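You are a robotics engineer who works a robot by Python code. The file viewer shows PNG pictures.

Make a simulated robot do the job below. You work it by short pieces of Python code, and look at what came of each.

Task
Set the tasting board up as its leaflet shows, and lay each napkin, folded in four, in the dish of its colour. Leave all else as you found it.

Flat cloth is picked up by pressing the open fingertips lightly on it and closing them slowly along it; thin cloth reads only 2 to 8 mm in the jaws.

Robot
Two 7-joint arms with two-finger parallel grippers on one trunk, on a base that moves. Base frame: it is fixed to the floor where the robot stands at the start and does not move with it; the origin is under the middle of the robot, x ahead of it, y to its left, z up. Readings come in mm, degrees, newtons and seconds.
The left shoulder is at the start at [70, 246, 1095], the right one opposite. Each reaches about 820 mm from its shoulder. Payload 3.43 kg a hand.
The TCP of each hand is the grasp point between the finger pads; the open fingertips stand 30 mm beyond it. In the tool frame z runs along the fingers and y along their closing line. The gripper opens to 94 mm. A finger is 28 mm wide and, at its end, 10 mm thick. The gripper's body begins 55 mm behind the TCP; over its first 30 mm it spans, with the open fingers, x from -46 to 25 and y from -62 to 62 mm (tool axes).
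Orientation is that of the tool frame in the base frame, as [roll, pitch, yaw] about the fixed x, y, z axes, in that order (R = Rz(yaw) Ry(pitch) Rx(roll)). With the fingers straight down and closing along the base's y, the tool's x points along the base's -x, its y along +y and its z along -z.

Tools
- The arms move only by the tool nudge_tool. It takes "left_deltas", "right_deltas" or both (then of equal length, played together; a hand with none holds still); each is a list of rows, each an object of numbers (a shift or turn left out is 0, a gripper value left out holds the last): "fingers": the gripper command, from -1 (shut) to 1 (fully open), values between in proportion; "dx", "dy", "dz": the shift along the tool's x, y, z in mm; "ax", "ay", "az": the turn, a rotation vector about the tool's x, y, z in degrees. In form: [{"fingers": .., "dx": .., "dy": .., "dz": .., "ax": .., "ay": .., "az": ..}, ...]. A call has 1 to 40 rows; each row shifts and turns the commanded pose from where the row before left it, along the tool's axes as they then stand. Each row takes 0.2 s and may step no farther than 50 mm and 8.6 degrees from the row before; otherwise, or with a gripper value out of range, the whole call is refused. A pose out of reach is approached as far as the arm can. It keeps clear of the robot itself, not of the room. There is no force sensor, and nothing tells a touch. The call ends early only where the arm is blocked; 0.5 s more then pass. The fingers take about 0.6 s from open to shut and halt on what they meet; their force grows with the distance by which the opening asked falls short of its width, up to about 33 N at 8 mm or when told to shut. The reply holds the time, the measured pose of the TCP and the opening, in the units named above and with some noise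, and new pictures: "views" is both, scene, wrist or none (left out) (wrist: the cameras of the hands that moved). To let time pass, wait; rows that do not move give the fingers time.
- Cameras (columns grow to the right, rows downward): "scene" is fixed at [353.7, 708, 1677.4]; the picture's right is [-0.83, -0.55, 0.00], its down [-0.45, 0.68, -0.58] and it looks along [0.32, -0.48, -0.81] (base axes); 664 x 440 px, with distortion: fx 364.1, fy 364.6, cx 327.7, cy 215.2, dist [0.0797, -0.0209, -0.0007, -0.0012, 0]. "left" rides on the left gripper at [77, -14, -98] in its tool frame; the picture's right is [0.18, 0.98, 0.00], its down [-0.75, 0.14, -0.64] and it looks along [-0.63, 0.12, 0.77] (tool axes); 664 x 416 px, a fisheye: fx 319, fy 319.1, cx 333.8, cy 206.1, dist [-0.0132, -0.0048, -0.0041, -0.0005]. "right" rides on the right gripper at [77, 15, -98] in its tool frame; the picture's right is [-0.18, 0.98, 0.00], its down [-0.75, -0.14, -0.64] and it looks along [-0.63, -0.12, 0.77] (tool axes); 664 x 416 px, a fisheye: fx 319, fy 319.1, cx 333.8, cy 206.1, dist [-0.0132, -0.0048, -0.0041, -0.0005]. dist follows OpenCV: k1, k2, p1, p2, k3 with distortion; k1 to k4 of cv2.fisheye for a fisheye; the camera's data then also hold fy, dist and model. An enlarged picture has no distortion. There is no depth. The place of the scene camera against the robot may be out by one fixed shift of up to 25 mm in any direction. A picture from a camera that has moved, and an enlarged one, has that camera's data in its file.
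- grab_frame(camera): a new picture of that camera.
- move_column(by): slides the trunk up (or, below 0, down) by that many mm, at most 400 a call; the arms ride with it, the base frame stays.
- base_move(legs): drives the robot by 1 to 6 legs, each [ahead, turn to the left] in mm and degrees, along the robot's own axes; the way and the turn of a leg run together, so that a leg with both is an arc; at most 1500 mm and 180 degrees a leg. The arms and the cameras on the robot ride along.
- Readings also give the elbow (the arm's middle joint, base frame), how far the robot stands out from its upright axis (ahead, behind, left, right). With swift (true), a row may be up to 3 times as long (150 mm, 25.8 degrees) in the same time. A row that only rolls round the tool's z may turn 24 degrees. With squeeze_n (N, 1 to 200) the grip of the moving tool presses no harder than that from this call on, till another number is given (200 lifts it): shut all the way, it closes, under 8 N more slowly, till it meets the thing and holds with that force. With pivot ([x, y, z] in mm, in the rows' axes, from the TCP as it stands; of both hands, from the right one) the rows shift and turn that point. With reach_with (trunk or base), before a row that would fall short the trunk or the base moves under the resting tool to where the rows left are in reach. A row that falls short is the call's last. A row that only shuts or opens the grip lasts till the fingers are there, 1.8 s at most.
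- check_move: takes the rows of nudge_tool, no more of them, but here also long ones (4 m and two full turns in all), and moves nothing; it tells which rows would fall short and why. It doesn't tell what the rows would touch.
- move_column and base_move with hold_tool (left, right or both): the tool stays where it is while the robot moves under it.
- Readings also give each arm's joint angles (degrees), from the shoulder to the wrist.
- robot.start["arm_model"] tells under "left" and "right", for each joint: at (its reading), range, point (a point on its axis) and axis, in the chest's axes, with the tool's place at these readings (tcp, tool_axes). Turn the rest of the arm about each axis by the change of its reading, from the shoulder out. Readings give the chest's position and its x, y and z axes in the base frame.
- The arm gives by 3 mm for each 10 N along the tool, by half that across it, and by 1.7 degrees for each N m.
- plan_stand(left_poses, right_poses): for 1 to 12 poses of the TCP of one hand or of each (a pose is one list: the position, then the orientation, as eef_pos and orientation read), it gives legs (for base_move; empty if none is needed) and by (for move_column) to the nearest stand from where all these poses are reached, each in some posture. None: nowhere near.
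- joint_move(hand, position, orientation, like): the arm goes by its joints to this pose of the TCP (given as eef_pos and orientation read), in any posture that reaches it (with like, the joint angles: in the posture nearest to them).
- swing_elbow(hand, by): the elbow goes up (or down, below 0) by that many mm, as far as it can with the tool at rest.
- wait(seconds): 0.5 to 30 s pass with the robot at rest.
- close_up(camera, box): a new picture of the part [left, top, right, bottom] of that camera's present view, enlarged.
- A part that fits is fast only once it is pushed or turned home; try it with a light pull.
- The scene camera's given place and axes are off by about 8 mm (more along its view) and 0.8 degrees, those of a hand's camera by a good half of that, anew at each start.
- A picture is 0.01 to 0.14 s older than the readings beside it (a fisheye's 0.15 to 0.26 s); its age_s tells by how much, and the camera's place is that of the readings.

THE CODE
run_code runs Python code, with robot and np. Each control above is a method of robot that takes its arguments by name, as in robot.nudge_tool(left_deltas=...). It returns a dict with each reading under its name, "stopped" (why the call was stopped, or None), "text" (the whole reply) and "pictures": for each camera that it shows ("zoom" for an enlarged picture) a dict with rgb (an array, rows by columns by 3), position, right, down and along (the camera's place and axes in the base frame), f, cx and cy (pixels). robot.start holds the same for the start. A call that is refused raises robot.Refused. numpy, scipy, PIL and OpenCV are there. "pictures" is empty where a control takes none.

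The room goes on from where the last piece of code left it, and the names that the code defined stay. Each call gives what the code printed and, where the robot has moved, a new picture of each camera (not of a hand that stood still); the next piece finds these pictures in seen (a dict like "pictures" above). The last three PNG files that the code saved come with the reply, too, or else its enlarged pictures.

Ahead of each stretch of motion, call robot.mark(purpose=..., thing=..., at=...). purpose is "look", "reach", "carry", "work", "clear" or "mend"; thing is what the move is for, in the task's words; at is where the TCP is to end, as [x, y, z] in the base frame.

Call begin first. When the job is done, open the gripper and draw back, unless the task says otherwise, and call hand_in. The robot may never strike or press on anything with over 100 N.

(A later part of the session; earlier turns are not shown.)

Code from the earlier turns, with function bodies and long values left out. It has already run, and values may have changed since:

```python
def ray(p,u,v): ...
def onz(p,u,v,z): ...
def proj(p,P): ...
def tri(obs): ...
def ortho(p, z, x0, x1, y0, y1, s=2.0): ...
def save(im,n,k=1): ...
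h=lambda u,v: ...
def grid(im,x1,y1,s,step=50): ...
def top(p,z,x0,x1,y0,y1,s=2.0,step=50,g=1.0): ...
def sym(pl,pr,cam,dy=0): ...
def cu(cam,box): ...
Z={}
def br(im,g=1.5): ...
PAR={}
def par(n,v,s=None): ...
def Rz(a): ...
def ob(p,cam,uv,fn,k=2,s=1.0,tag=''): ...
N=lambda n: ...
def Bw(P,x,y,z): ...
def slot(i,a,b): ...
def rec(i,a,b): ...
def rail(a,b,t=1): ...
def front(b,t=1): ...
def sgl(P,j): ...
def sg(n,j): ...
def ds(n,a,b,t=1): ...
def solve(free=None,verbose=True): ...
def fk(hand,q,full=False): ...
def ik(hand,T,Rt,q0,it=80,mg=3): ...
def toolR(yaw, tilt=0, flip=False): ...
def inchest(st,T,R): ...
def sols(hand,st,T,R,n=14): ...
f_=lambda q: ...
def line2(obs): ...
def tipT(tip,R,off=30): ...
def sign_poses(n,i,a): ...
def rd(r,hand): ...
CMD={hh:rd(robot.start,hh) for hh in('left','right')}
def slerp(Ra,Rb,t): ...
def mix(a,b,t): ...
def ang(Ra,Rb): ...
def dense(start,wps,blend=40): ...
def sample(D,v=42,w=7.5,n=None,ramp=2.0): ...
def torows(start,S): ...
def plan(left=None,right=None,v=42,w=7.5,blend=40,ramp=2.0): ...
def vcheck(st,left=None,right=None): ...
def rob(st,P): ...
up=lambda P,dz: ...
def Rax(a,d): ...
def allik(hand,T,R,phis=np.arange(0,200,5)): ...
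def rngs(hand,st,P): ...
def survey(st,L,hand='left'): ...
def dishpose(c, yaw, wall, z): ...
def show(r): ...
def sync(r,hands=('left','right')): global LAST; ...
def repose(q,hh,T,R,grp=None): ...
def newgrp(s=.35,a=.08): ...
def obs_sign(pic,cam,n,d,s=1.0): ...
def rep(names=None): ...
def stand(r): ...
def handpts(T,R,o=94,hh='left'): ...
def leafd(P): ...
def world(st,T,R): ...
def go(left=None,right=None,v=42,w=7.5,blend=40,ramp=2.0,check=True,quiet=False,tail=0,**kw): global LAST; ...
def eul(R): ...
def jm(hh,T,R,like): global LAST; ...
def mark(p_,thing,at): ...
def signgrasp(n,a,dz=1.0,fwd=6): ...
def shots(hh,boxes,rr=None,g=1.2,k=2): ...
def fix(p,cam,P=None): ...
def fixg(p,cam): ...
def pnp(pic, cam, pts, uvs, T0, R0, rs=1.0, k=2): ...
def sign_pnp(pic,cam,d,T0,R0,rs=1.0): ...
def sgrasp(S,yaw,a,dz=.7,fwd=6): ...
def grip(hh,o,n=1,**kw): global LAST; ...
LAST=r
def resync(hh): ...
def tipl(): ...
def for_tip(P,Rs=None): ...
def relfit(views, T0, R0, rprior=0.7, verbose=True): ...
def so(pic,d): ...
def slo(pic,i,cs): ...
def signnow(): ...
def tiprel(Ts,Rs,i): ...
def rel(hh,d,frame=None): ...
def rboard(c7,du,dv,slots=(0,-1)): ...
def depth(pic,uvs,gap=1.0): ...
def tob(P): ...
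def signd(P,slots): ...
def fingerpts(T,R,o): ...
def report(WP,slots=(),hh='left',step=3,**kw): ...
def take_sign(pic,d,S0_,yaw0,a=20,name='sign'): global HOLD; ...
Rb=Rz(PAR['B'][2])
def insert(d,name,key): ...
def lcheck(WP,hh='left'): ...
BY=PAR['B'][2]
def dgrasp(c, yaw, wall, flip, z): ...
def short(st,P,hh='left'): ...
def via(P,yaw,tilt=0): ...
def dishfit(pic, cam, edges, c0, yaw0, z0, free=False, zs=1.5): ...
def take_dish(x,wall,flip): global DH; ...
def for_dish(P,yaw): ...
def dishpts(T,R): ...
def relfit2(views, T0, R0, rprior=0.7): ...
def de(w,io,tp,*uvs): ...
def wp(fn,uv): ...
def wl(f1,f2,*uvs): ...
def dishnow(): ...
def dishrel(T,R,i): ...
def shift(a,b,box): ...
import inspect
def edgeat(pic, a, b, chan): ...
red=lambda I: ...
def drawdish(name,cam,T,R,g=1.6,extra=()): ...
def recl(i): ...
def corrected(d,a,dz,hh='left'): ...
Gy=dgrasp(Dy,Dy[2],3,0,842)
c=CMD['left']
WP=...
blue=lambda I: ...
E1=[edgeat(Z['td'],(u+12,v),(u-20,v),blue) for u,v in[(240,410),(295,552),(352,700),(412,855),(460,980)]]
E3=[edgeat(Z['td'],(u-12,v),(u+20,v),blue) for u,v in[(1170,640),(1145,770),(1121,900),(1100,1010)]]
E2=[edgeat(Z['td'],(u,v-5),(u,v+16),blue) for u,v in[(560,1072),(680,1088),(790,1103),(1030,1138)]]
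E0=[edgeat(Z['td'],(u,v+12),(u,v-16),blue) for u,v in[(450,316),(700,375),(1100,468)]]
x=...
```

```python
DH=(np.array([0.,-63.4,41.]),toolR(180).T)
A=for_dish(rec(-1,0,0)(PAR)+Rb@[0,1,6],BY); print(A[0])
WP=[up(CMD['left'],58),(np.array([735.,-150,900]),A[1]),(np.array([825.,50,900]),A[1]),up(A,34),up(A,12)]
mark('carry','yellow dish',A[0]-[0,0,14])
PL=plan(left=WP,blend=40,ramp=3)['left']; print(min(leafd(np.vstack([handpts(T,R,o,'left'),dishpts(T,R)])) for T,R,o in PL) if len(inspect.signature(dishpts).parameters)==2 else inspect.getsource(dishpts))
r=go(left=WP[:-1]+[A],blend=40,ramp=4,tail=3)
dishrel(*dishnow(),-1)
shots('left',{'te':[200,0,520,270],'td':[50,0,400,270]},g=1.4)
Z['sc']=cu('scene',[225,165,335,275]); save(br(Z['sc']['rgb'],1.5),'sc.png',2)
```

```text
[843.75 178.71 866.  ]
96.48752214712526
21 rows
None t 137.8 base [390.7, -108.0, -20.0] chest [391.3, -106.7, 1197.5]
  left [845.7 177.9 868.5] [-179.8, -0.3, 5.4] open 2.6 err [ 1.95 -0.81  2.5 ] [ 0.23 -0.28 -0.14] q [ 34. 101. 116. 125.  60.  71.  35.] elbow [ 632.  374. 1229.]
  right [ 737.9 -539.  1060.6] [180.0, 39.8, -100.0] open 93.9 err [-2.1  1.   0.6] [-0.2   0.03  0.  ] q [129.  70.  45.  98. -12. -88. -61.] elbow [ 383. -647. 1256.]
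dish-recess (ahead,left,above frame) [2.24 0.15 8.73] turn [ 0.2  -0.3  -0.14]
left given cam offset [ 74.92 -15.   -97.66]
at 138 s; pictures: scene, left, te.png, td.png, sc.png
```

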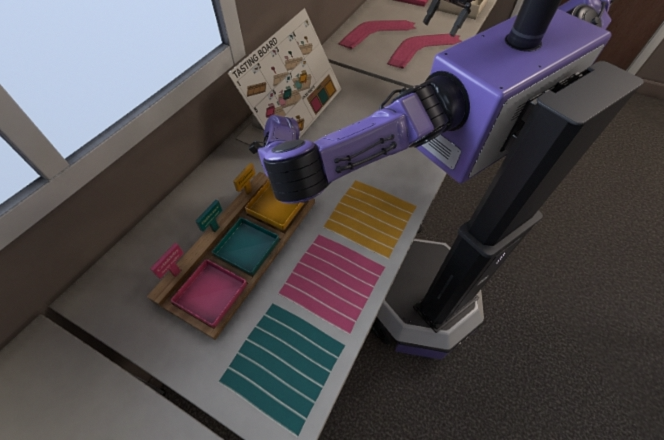

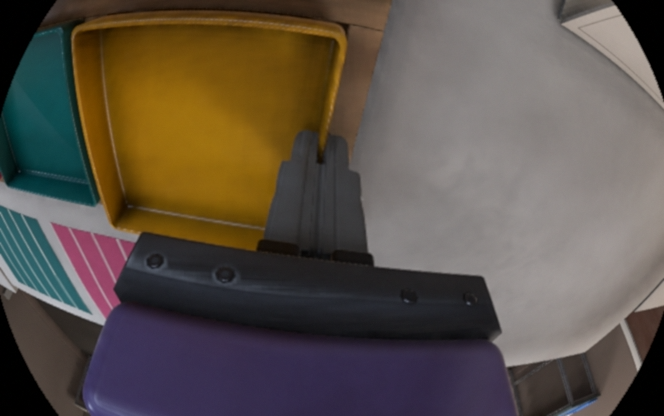

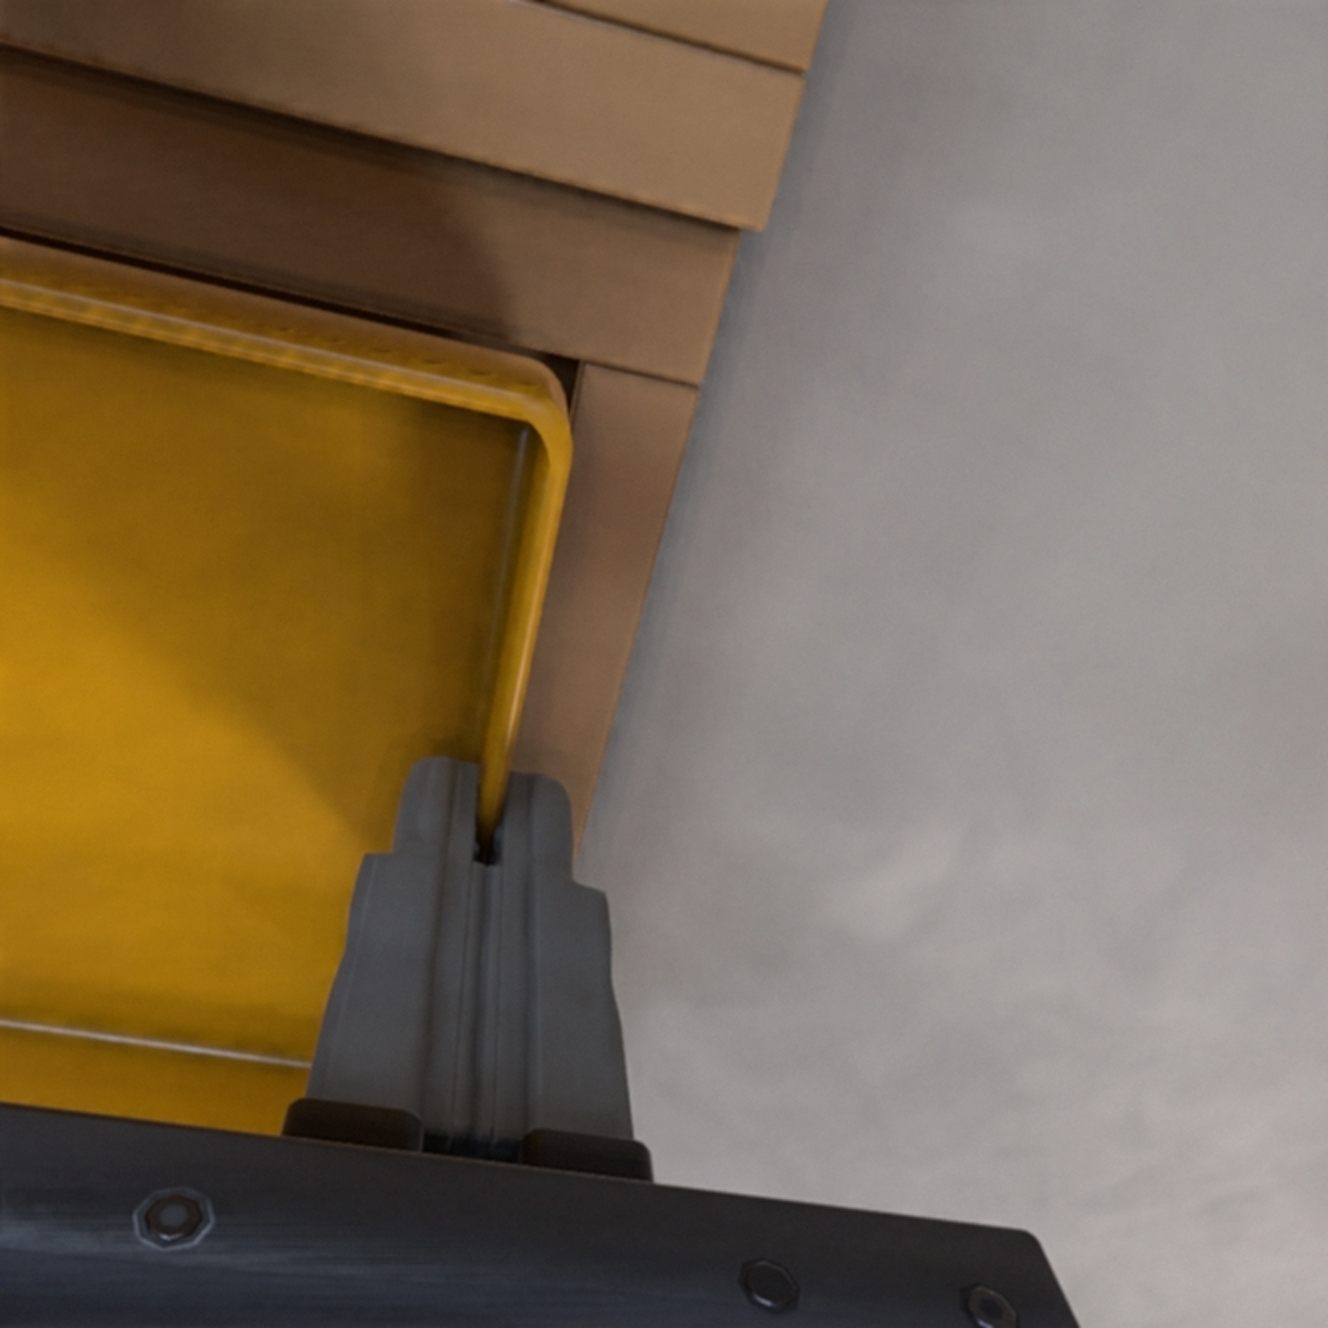

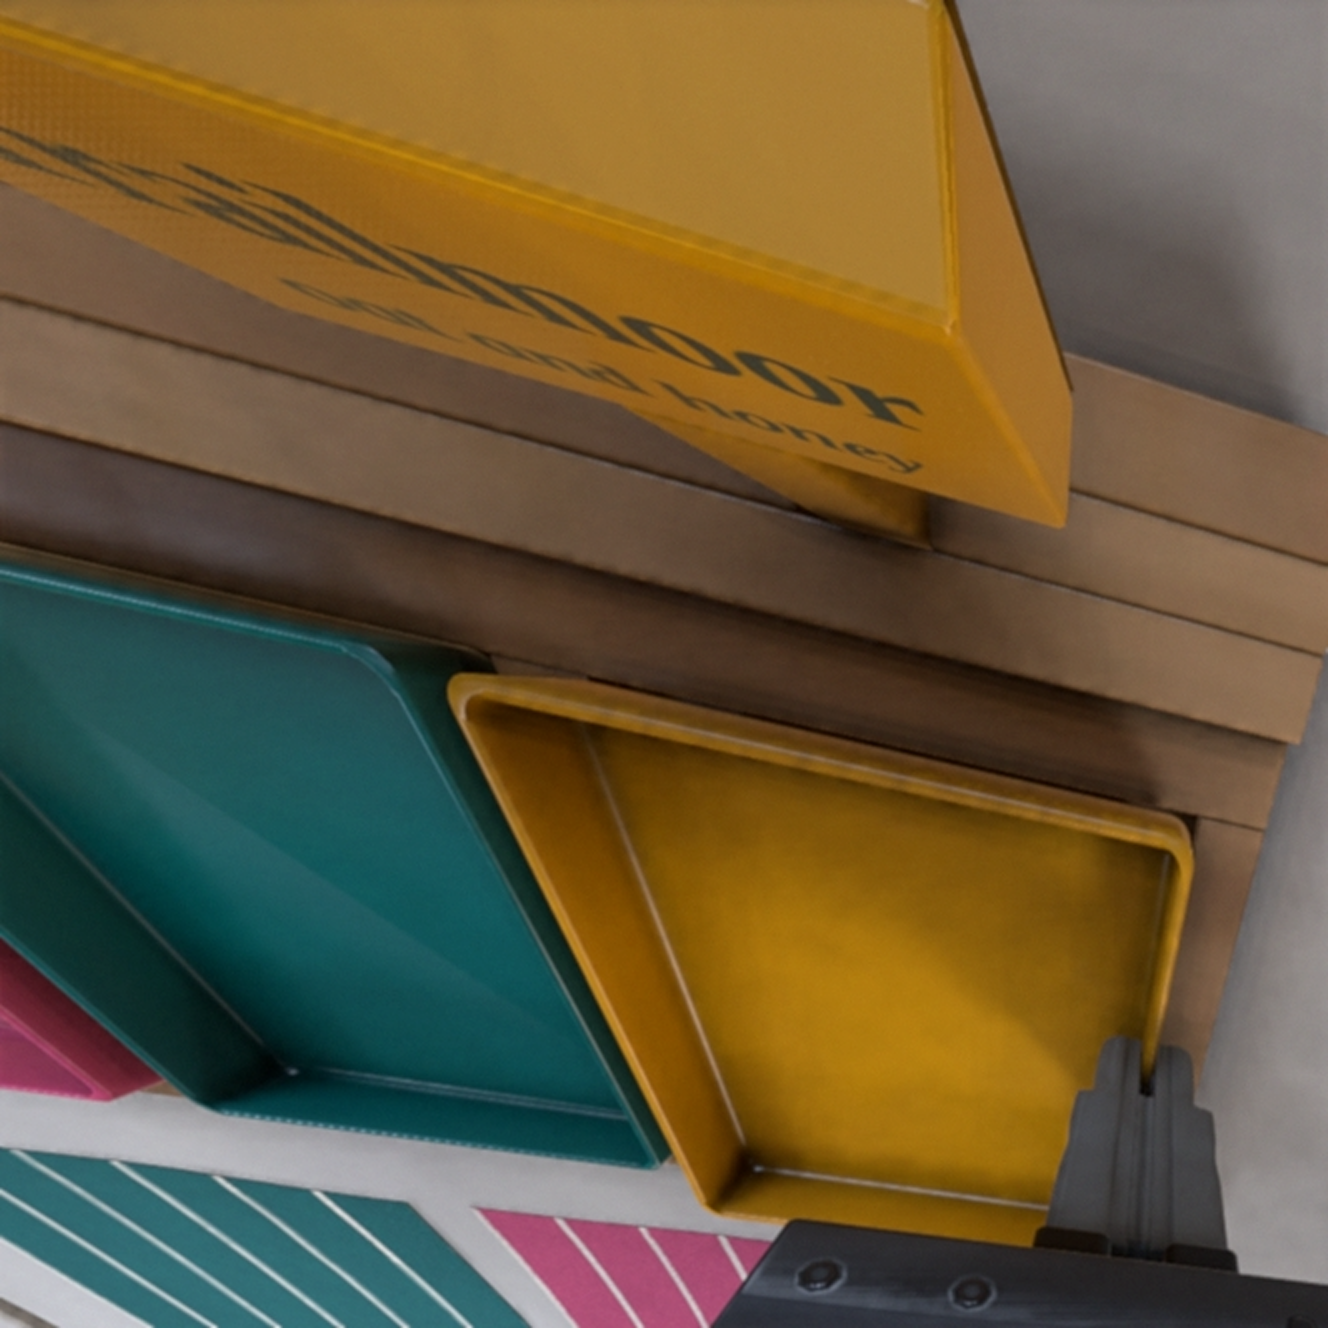

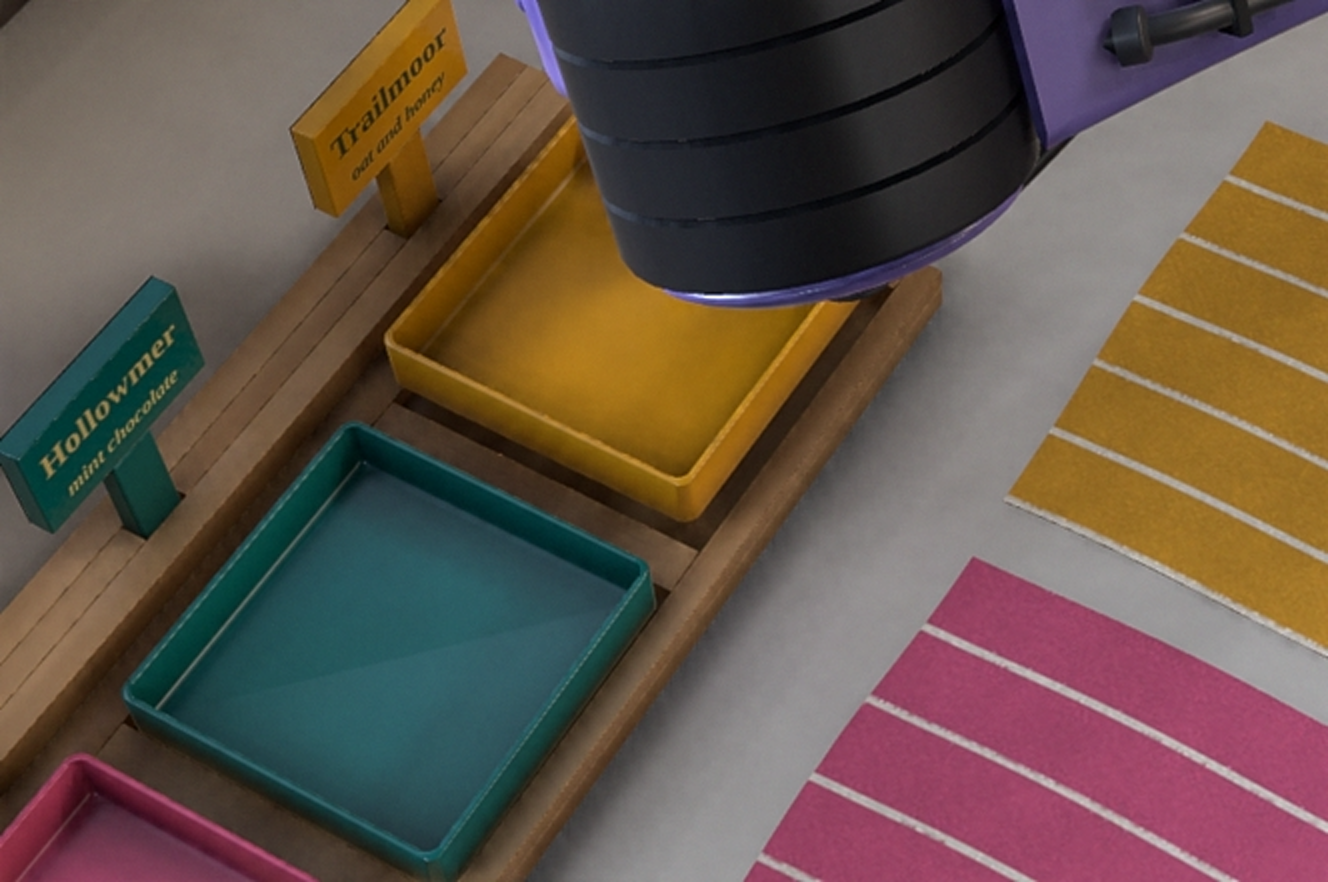

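```python
Et=[edgeat(Z['td'],(u+10,v),(u-12,v),lambda I:I[...,0]-I[...,2]) for u,v in[(485,780),(555,925),(625,1065),(688,1185)]]; print(np.array(Et))
V1=('left',Z['te'],[wp(rec(-1,1,-1),(581,362)),wp(rail(-1,-1,1),(763,232)),wl(rec(0,1,1),rec(-1,1,-1),(0,226),(300,297),(690,386)),wl(rail(-1,-1,0),front(-1,1),(738,232),(698,387),(585,840)),
  de(0,'i',1,(0,306),(250,362),(500,418)),de(0,'o',0,(0,237),(300,306),(520,356)),de(3,'o',1,(567,490),(543,615),(513,760))])
V2=('left',Z['td'],[wp(rec(-1,1,1),(590,677)),wp(rec(0,1,-1),(490,656)),wp(rec(-1,1,-1),(1197,817)),wp(rail(-1,-1,1),(1299,743)),de(1,'o',1,*Et),de(2,'o',1,(740,1217)),de(0,'i',1,(500,704),(900,791),(1150,846))])
V3=('scene',Z['sc'],[wp(rec(-1,-1,1),(700,552)),wp(rec(0,-1,-1),(670,592)),wp(rec(-1,1,1),(394,402)),wp(rec(0,1,1),(124,723)),wp(rec(-1,-1,-1),(893,289)),wp(rail(1,-1,1),(502,52)),
  de(0,'o',1,(400,318),(480,225),(560,131)),de(2,'i',1,(700,462),(760,381),(810,313)),de(1,'i',1,(410,352),(540,415),(665,476)),de(2,'o',0,(705,508),(780,408),(850,314)),de(1,'o',0,(420,395),(550,458),(670,516))])
for V in([V1,V2],[V1,V2,V3]):
    Td,Rd=relfit2(V,*dishnow()); d,a=dishrel(Td,Rd,-1)
drawdish('sc','scene',Td,Rd,1.5,[recl(0),recl(-1),recl(1)])
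```

```text
[[ 485.6  780. ]
 [ 559.4  925. ]
 [ 627.8 1065. ]
 [ 689.5 1185. ]]
rms 0.5915087738488843 max 2.6026121632743866 cams [[ 0.49  0.5   0.45 -0.08  0.15  0.1 ]
 [ 0.09 -0.36  0.2   0.08 -0.03  0.04]]
dish-recess (ahead,left,above frame) [ 2.14 -0.14  9.89] turn [ 0.31 -0.53 -0.12]
rms 0.5796931864957083 max 2.485705812482179 cams [[ 0.47  1.05  0.91 -0.23  0.13  0.1 ]
 [-0.16 -0.57 -0.05  0.15 -0.13  0.03]
 [-0.   -0.04  0.02 -0.   -0.   -0.  ]]
dish-recess (ahead,left,above frame) [ 2.1  -0.1   9.79] turn [-0.11 -0.52 -0.05]
at 138 s; pictures: sc_o.png
```

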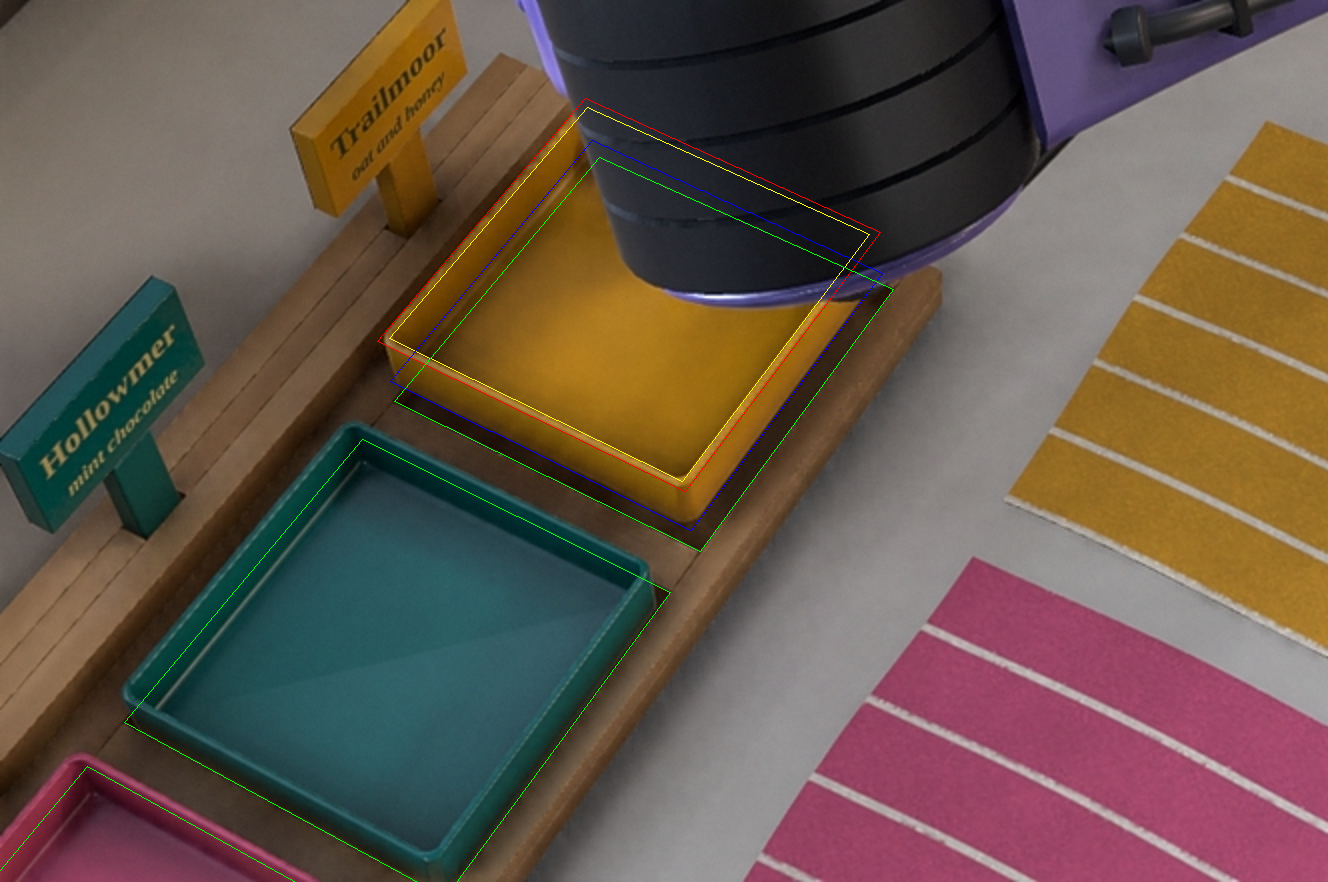

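```python
P1=corrected([1.4,-.3],[0,-.25,0],-8)
r=go(left=[P1],v=4,tail=2)
dishrel(*dishnow(),-1)
shots('left',{'te':[200,0,520,270]},g=1.4)
Z['sc']=cu('scene',[225,165,335,275]); save(br(Z['sc']['rgb'],1.5),'sc.png',2)
```

```text
6 rows
None t 139.1 base [390.7, -108.0, -20.0] chest [391.2, -106.6, 1197.5]
  left [843.5 177.6 861.1] [-179.8, 0.6, 5.4] open 2.6 err [ 1.   -1.29  3.11] [ 0.17  0.37 -0.15] q [ 34. 100. 115. 124.  59.  71.  35.] elbow [ 635.  379. 1222.]
  right [ 737.9 -539.  1060.6] [180.0, 39.8, -100.0] open 93.9 err [-2.1  1.   0.6] [-0.2   0.03  0.  ] q [129.  70.  45.  98. -12. -88. -61.] elbow [ 383. -647. 1256.]
dish-recess (ahead,left,above frame) [-0.62  0.07  1.33] turn [ 0.2   0.6  -0.15]
left given cam offset [ 76.3  -12.72 -96.76]
at 139 s; pictures: scene, left, te.png, sc.png
```

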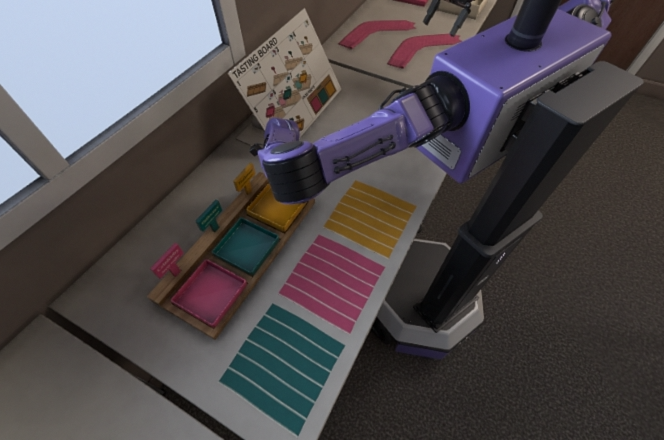

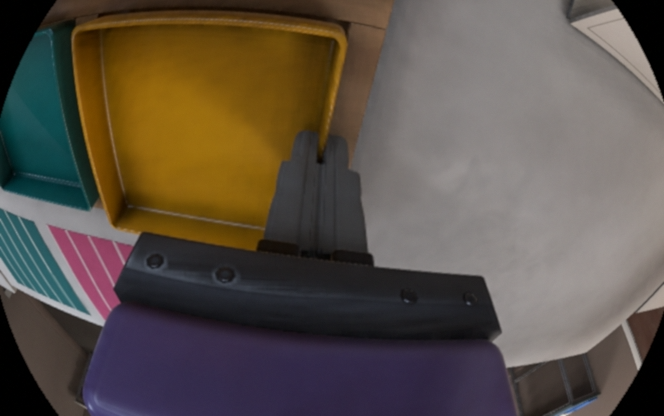

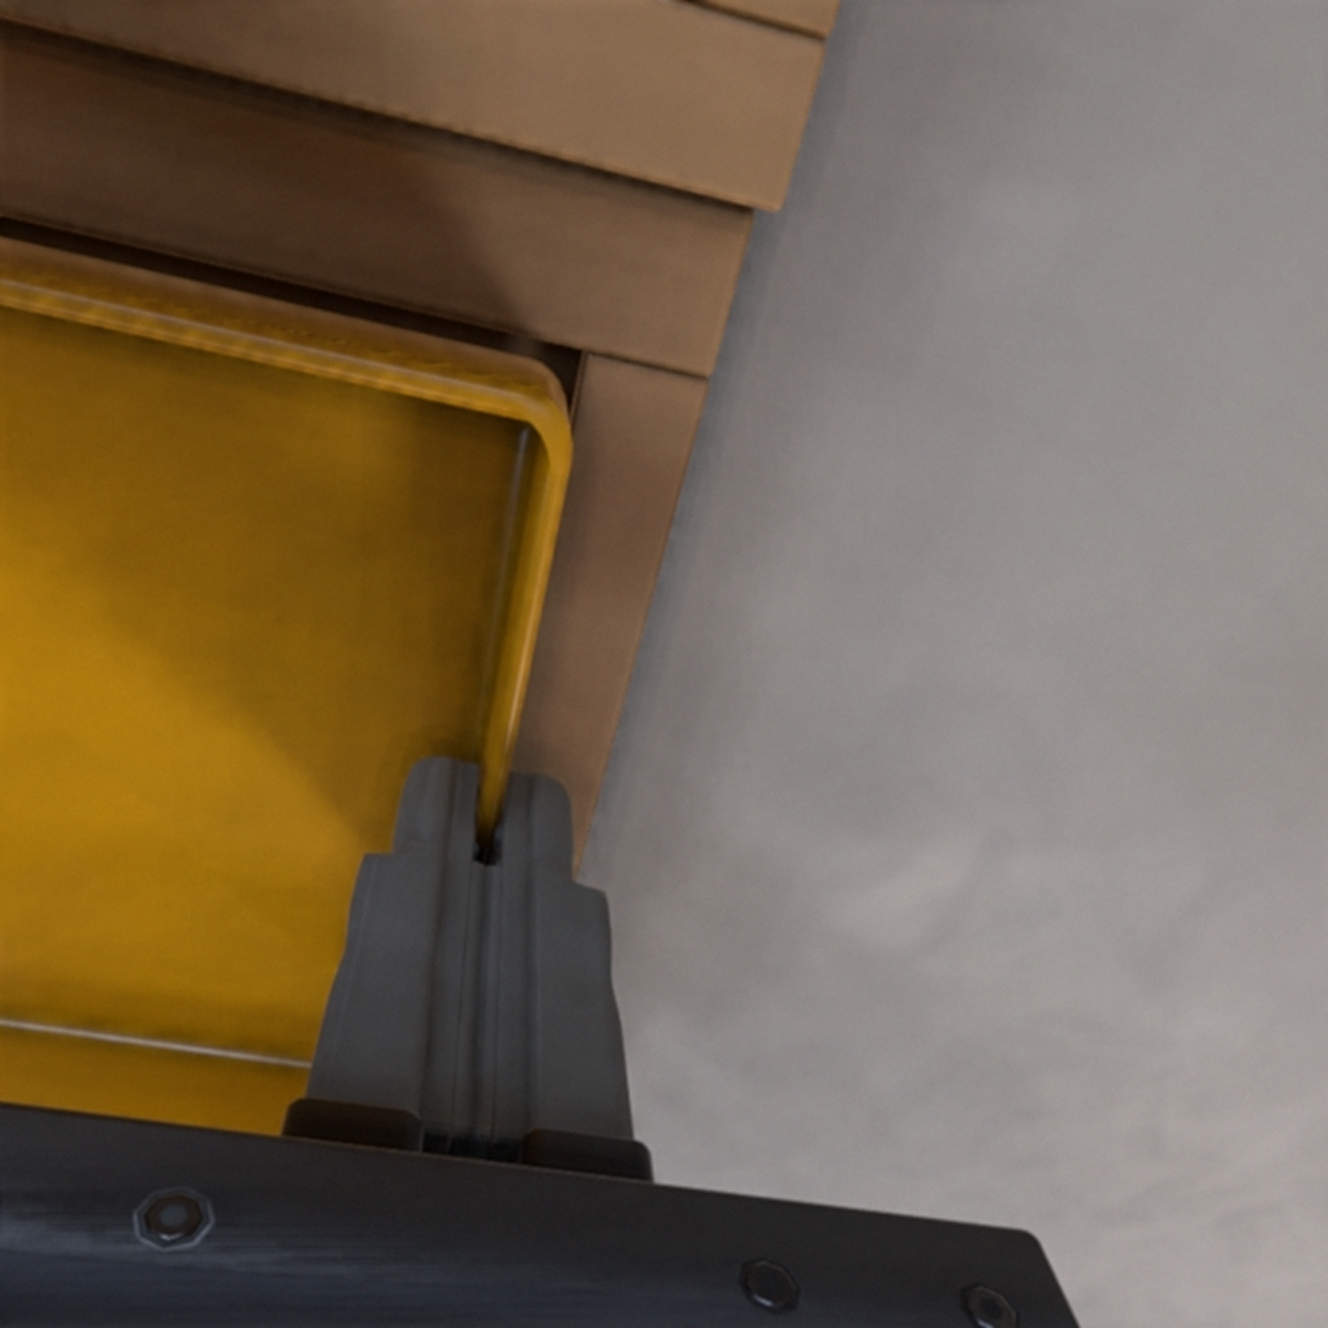

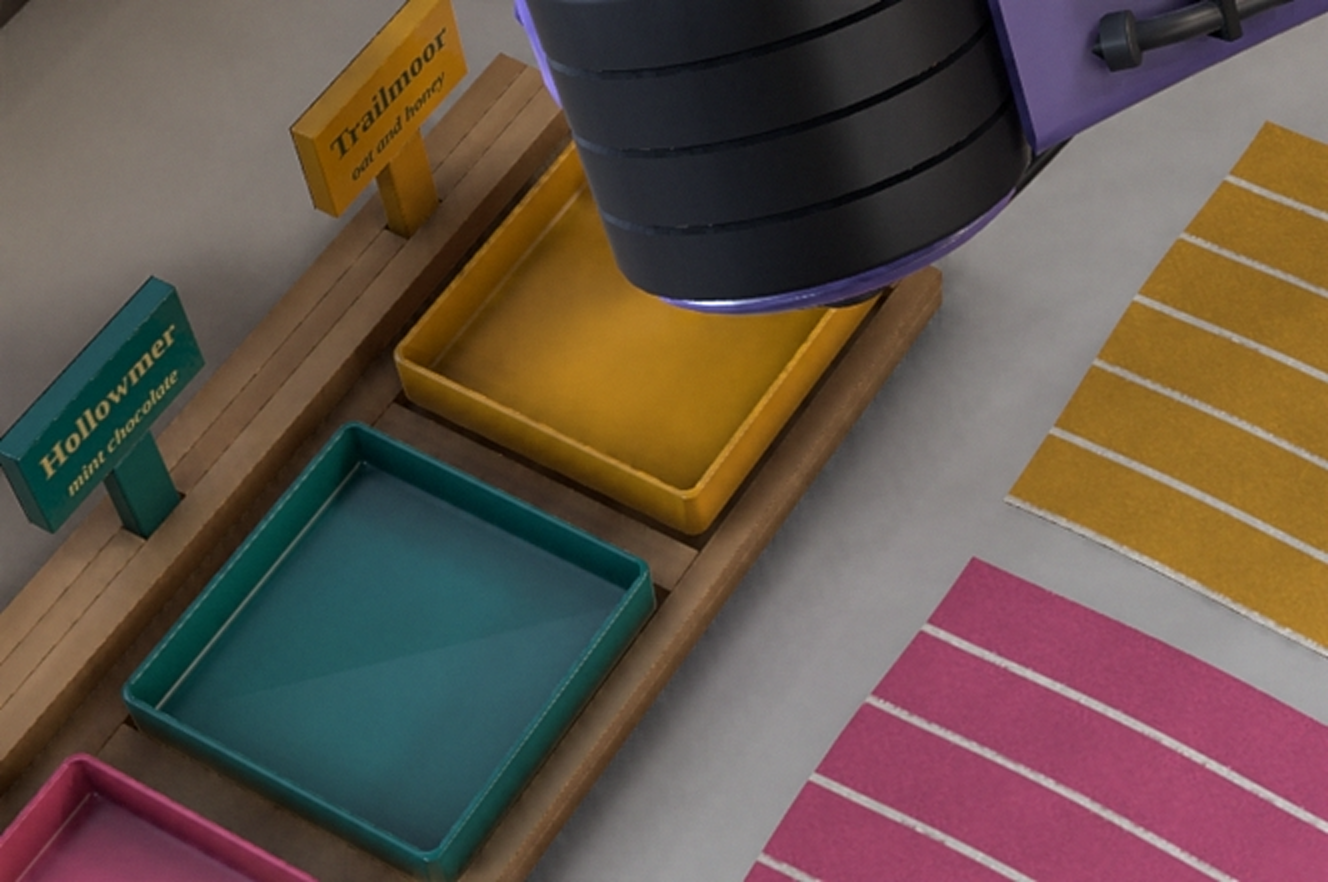

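```python
P1=corrected([-.8,-.3],[0,.3,0],-1)
mark('work','yellow dish',P1[0]-[0,0,9])
r=go(left=[P1,up(P1,-8.5)],v=2.5,blend=1,tail=1)
dishrel(*dishnow(),-1)
Z['sc']=cu('scene',[225,165,335,275]); drawdish('sc','scene',rec(-1,0,0)(PAR)+[0,0,-7.6],Rb,1.5,[recl(-1)])
```

```text
7 rows
None t 140.7 base [390.7, -108.0, -20.0] chest [390.9, -107.1, 1197.6]
  left [844.3 177.4 852.1] [-179.8, -0.2, 5.4] open 2.6 err [ 1.24 -1.84  3.6 ] [ 0.21 -0.13 -0.15] q [ 33.  99. 114. 124.  58.  70.  36.] elbow [ 640.  376. 1219.]
  right [ 737.6 -539.4 1060.5] [-180.0, 40.0, -99.9] open 93.9 err [-2.4  0.6  0.5] [-0.  -0.   0.1] q [129.  70.  45.  98. -12. -88. -61.] elbow [ 383. -647. 1256.]
dish-recess (ahead,left,above frame) [ 0.73 -0.21 -7.67] turn [ 0.2  -0.2  -0.15]
at 141 s; pictures: scene, left, sc_o.png
```

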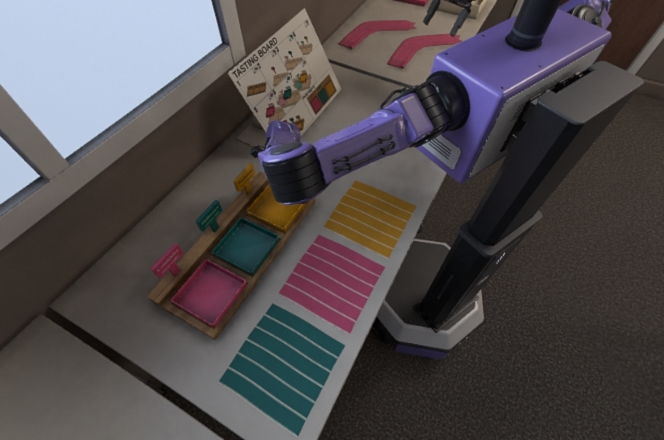

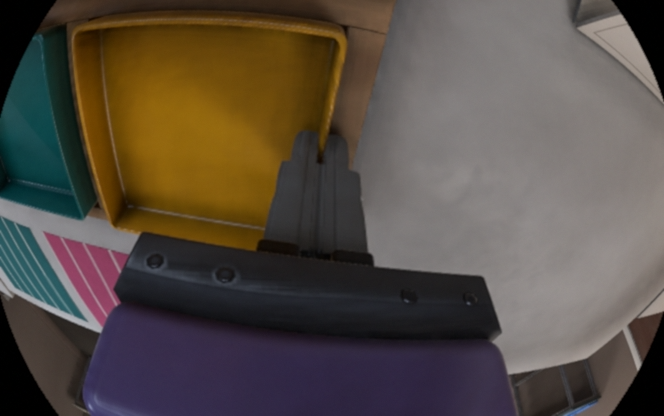

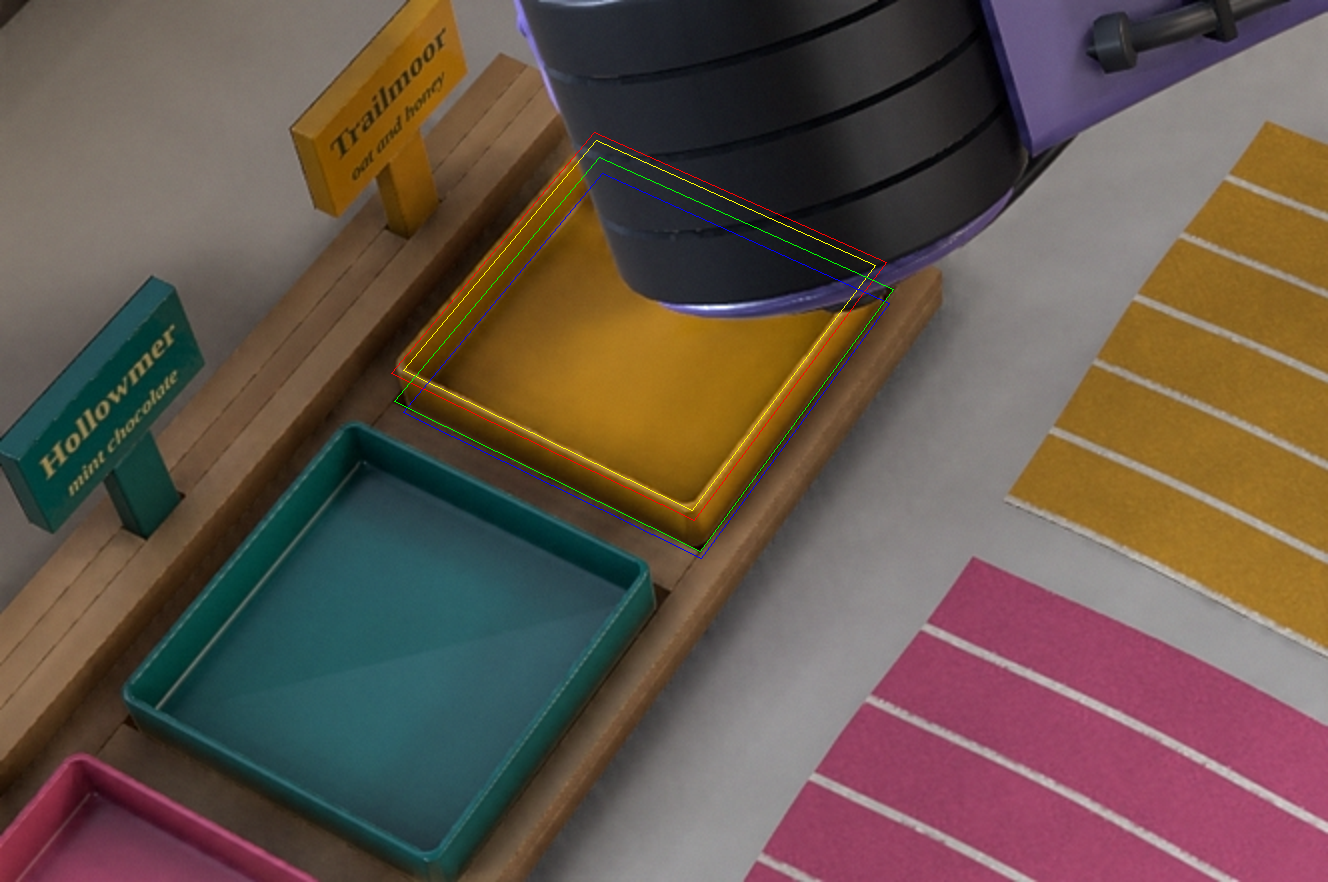

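```python
r=go(left=[rel('left',[0,0,-5.])],v=2.5,ramp=1,tail=1)
dishrel(*dishnow(),-1)
mark('clear','yellow dish',CMD['left'][0]+[0,0,60])
r=go(left=[rel('left',[0,0,5.])],v=3,ramp=1)
r=grip('left',22)
Z['sc']=cu('scene',[225,165,335,275]); drawdish('sc','scene',rec(-1,0,0)(PAR)+[0,0,-7.6],Rb,1.5,[recl(-1)])
Z['rc']=cu('right',[345,170,405,225]); save(br(Z['rc']['rgb'],1.5),'rc.png',2)
```

```text
4 rows
None t 141.5 base [390.7, -108.0, -20.0] chest [389.1, -107.5, 1198.3]
  left [844.3 177.4 852. ] [-179.7, -0.2, 5.4] open 2.6 err [ 1.24 -1.84  8.5 ] [ 0.31 -0.12 -0.14] q [ 34.  99. 114. 123.  58.  70.  36.] elbow [ 639.  375. 1216.]
  right [ 736.5 -539.3 1060.5] [-179.9, 40.0, -99.9] open 93.9 err [-3.5  0.7  0.5] [-0.01 -0.08  0.04] q [129.  70.  45.  98. -12. -88. -61.] elbow [ 383. -647. 1256.]
dish-recess (ahead,left,above frame) [ 0.73 -0.14 -7.66] turn [ 0.3  -0.2  -0.14]
3 rows
None t 142.4 base [390.7, -107.9, -20.0] chest [392.1, -107.7, 1198.1]
  left [844.3 177.4 852.1] [-179.7, -0.2, 5.4] open 2.6 err [ 1.24 -1.84  3.6 ] [ 0.31 -0.12 -0.14] q [ 34.  99. 114. 123.  58.  70.  36.] elbow [ 638.  376. 1216.]
  right [ 738.  -538.7 1060.1] [-180.0, 40.0, -99.9] open 93.9 err [-2.   1.3  0.1] [-0.  -0.   0.1] q [129.  70.  45.  98. -12. -88. -60.] elbow [ 383. -647. 1256.]
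None t 142.9 base [390.7, -108.0, -20.0] chest [392.5, -107.4, 1198.2]
  left [845.3 178.1 850.1] [-179.8, -0.2, 5.4] open 22.3 err [ 2.24 -1.14  1.6 ] [ 0.21 -0.13 -0.15] q [ 34.  99. 113. 123.  58.  69.  36.] elbow [ 638.  374. 1220.]
  right [ 738.3 -538.5 1060.3] [179.9, 39.9, -100.0] open 93.9 err [-1.7  1.5  0.3] [-0.09  0.09  0.06] q [129.  70.  45.  98. -12. -88. -60.] elbow [ 383. -647. 1256.]
at 143 s; pictures: scene, left, sc_o.png, rc.png
```

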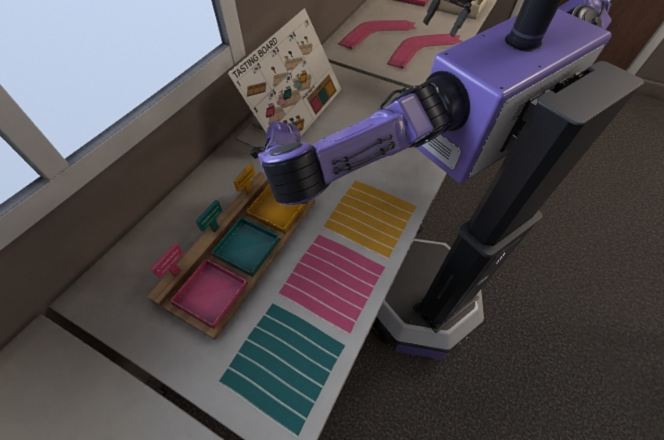

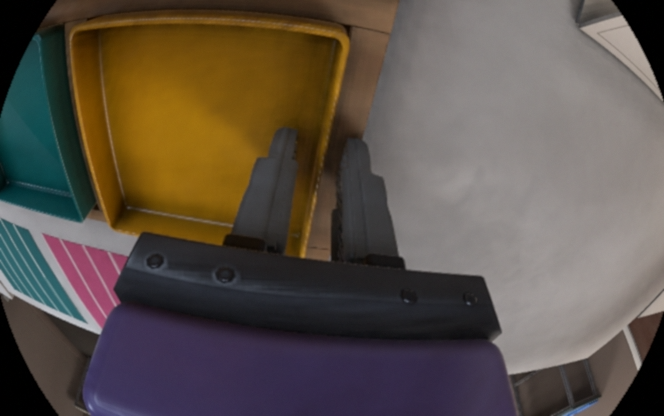

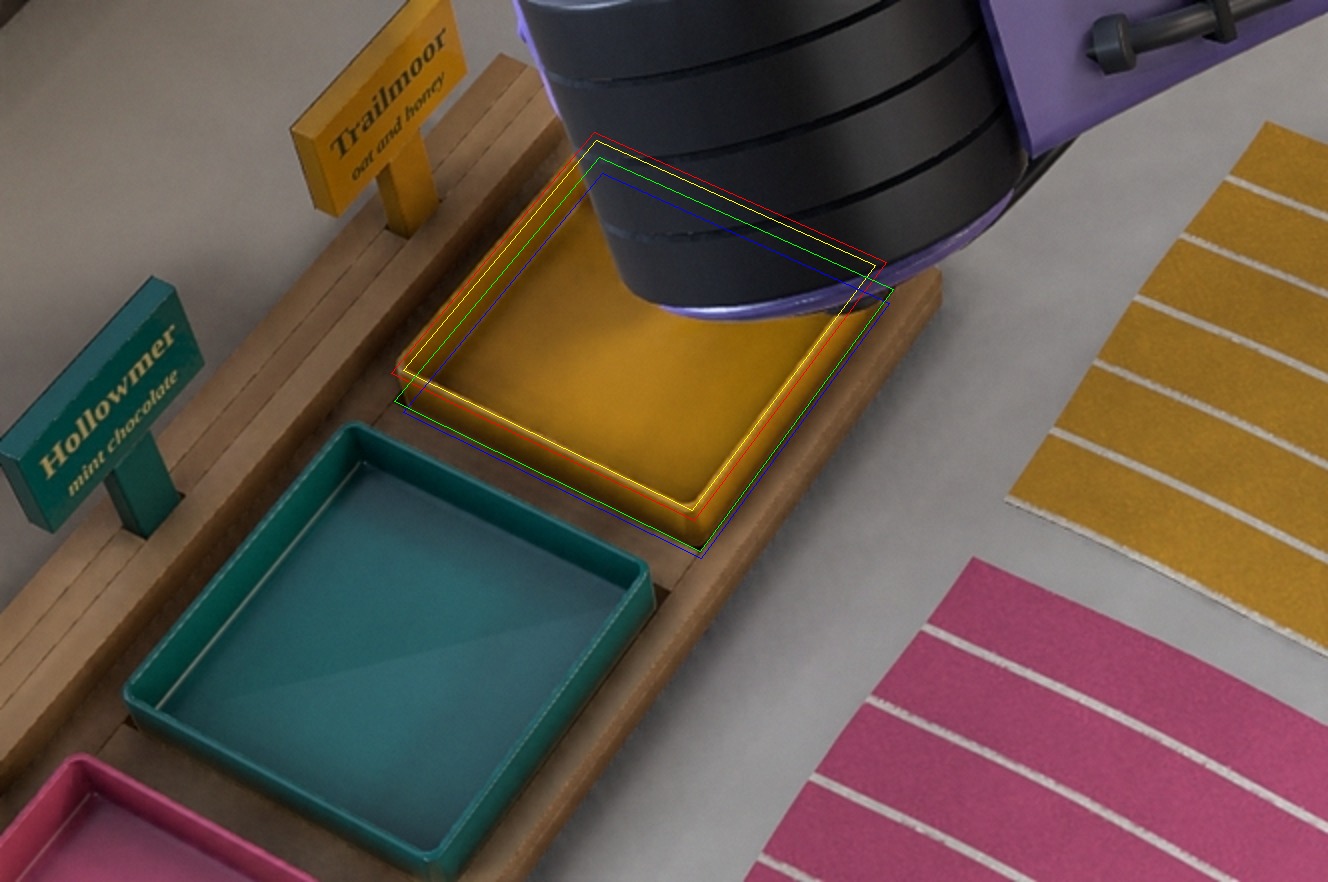

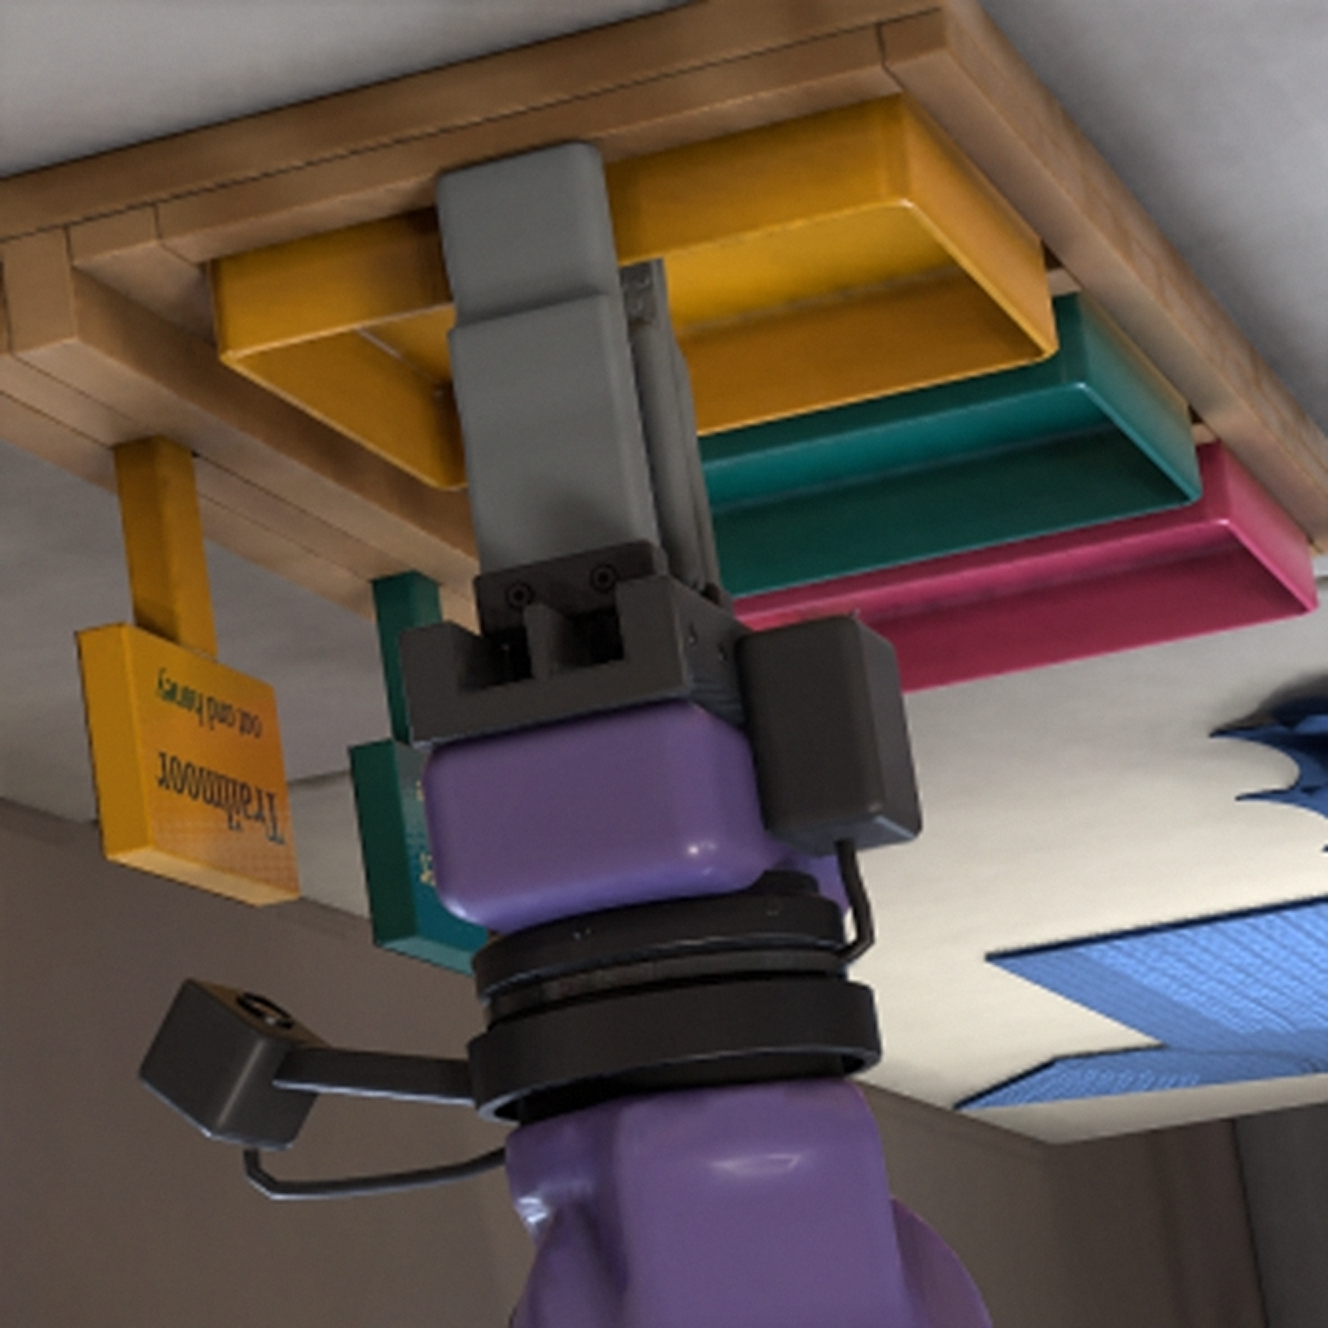

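```python
for k in PAR:
    if k[0]=='n': print(k,np.round(PAR[k],1))
Z['np']=cu('scene',[265,230,395,340]); save(br(Z['np']['rgb'],1.3),'np.png',2)
Z['nt']=cu('scene',[210,295,355,440]); save(br(Z['nt']['rgb'],1.6),'nt.png',2)
```

```text
ntfr [669.5 471.6]
ntnr [461.9 453.1]
ntnl [444.5 659.6]
ntfl [651.8 676.8]
npfr [693.  238.8]
npnr [484.2 220.7]
npnl [467.  427.6]
npfl [673.7 444.5]
nyfr [715.2   6. ]
nynr [507.1 -11.6]
nynl [489.1 194.8]
nyfl [697.8 211.7]
at 143 s; pictures: np.png, nt.png
```

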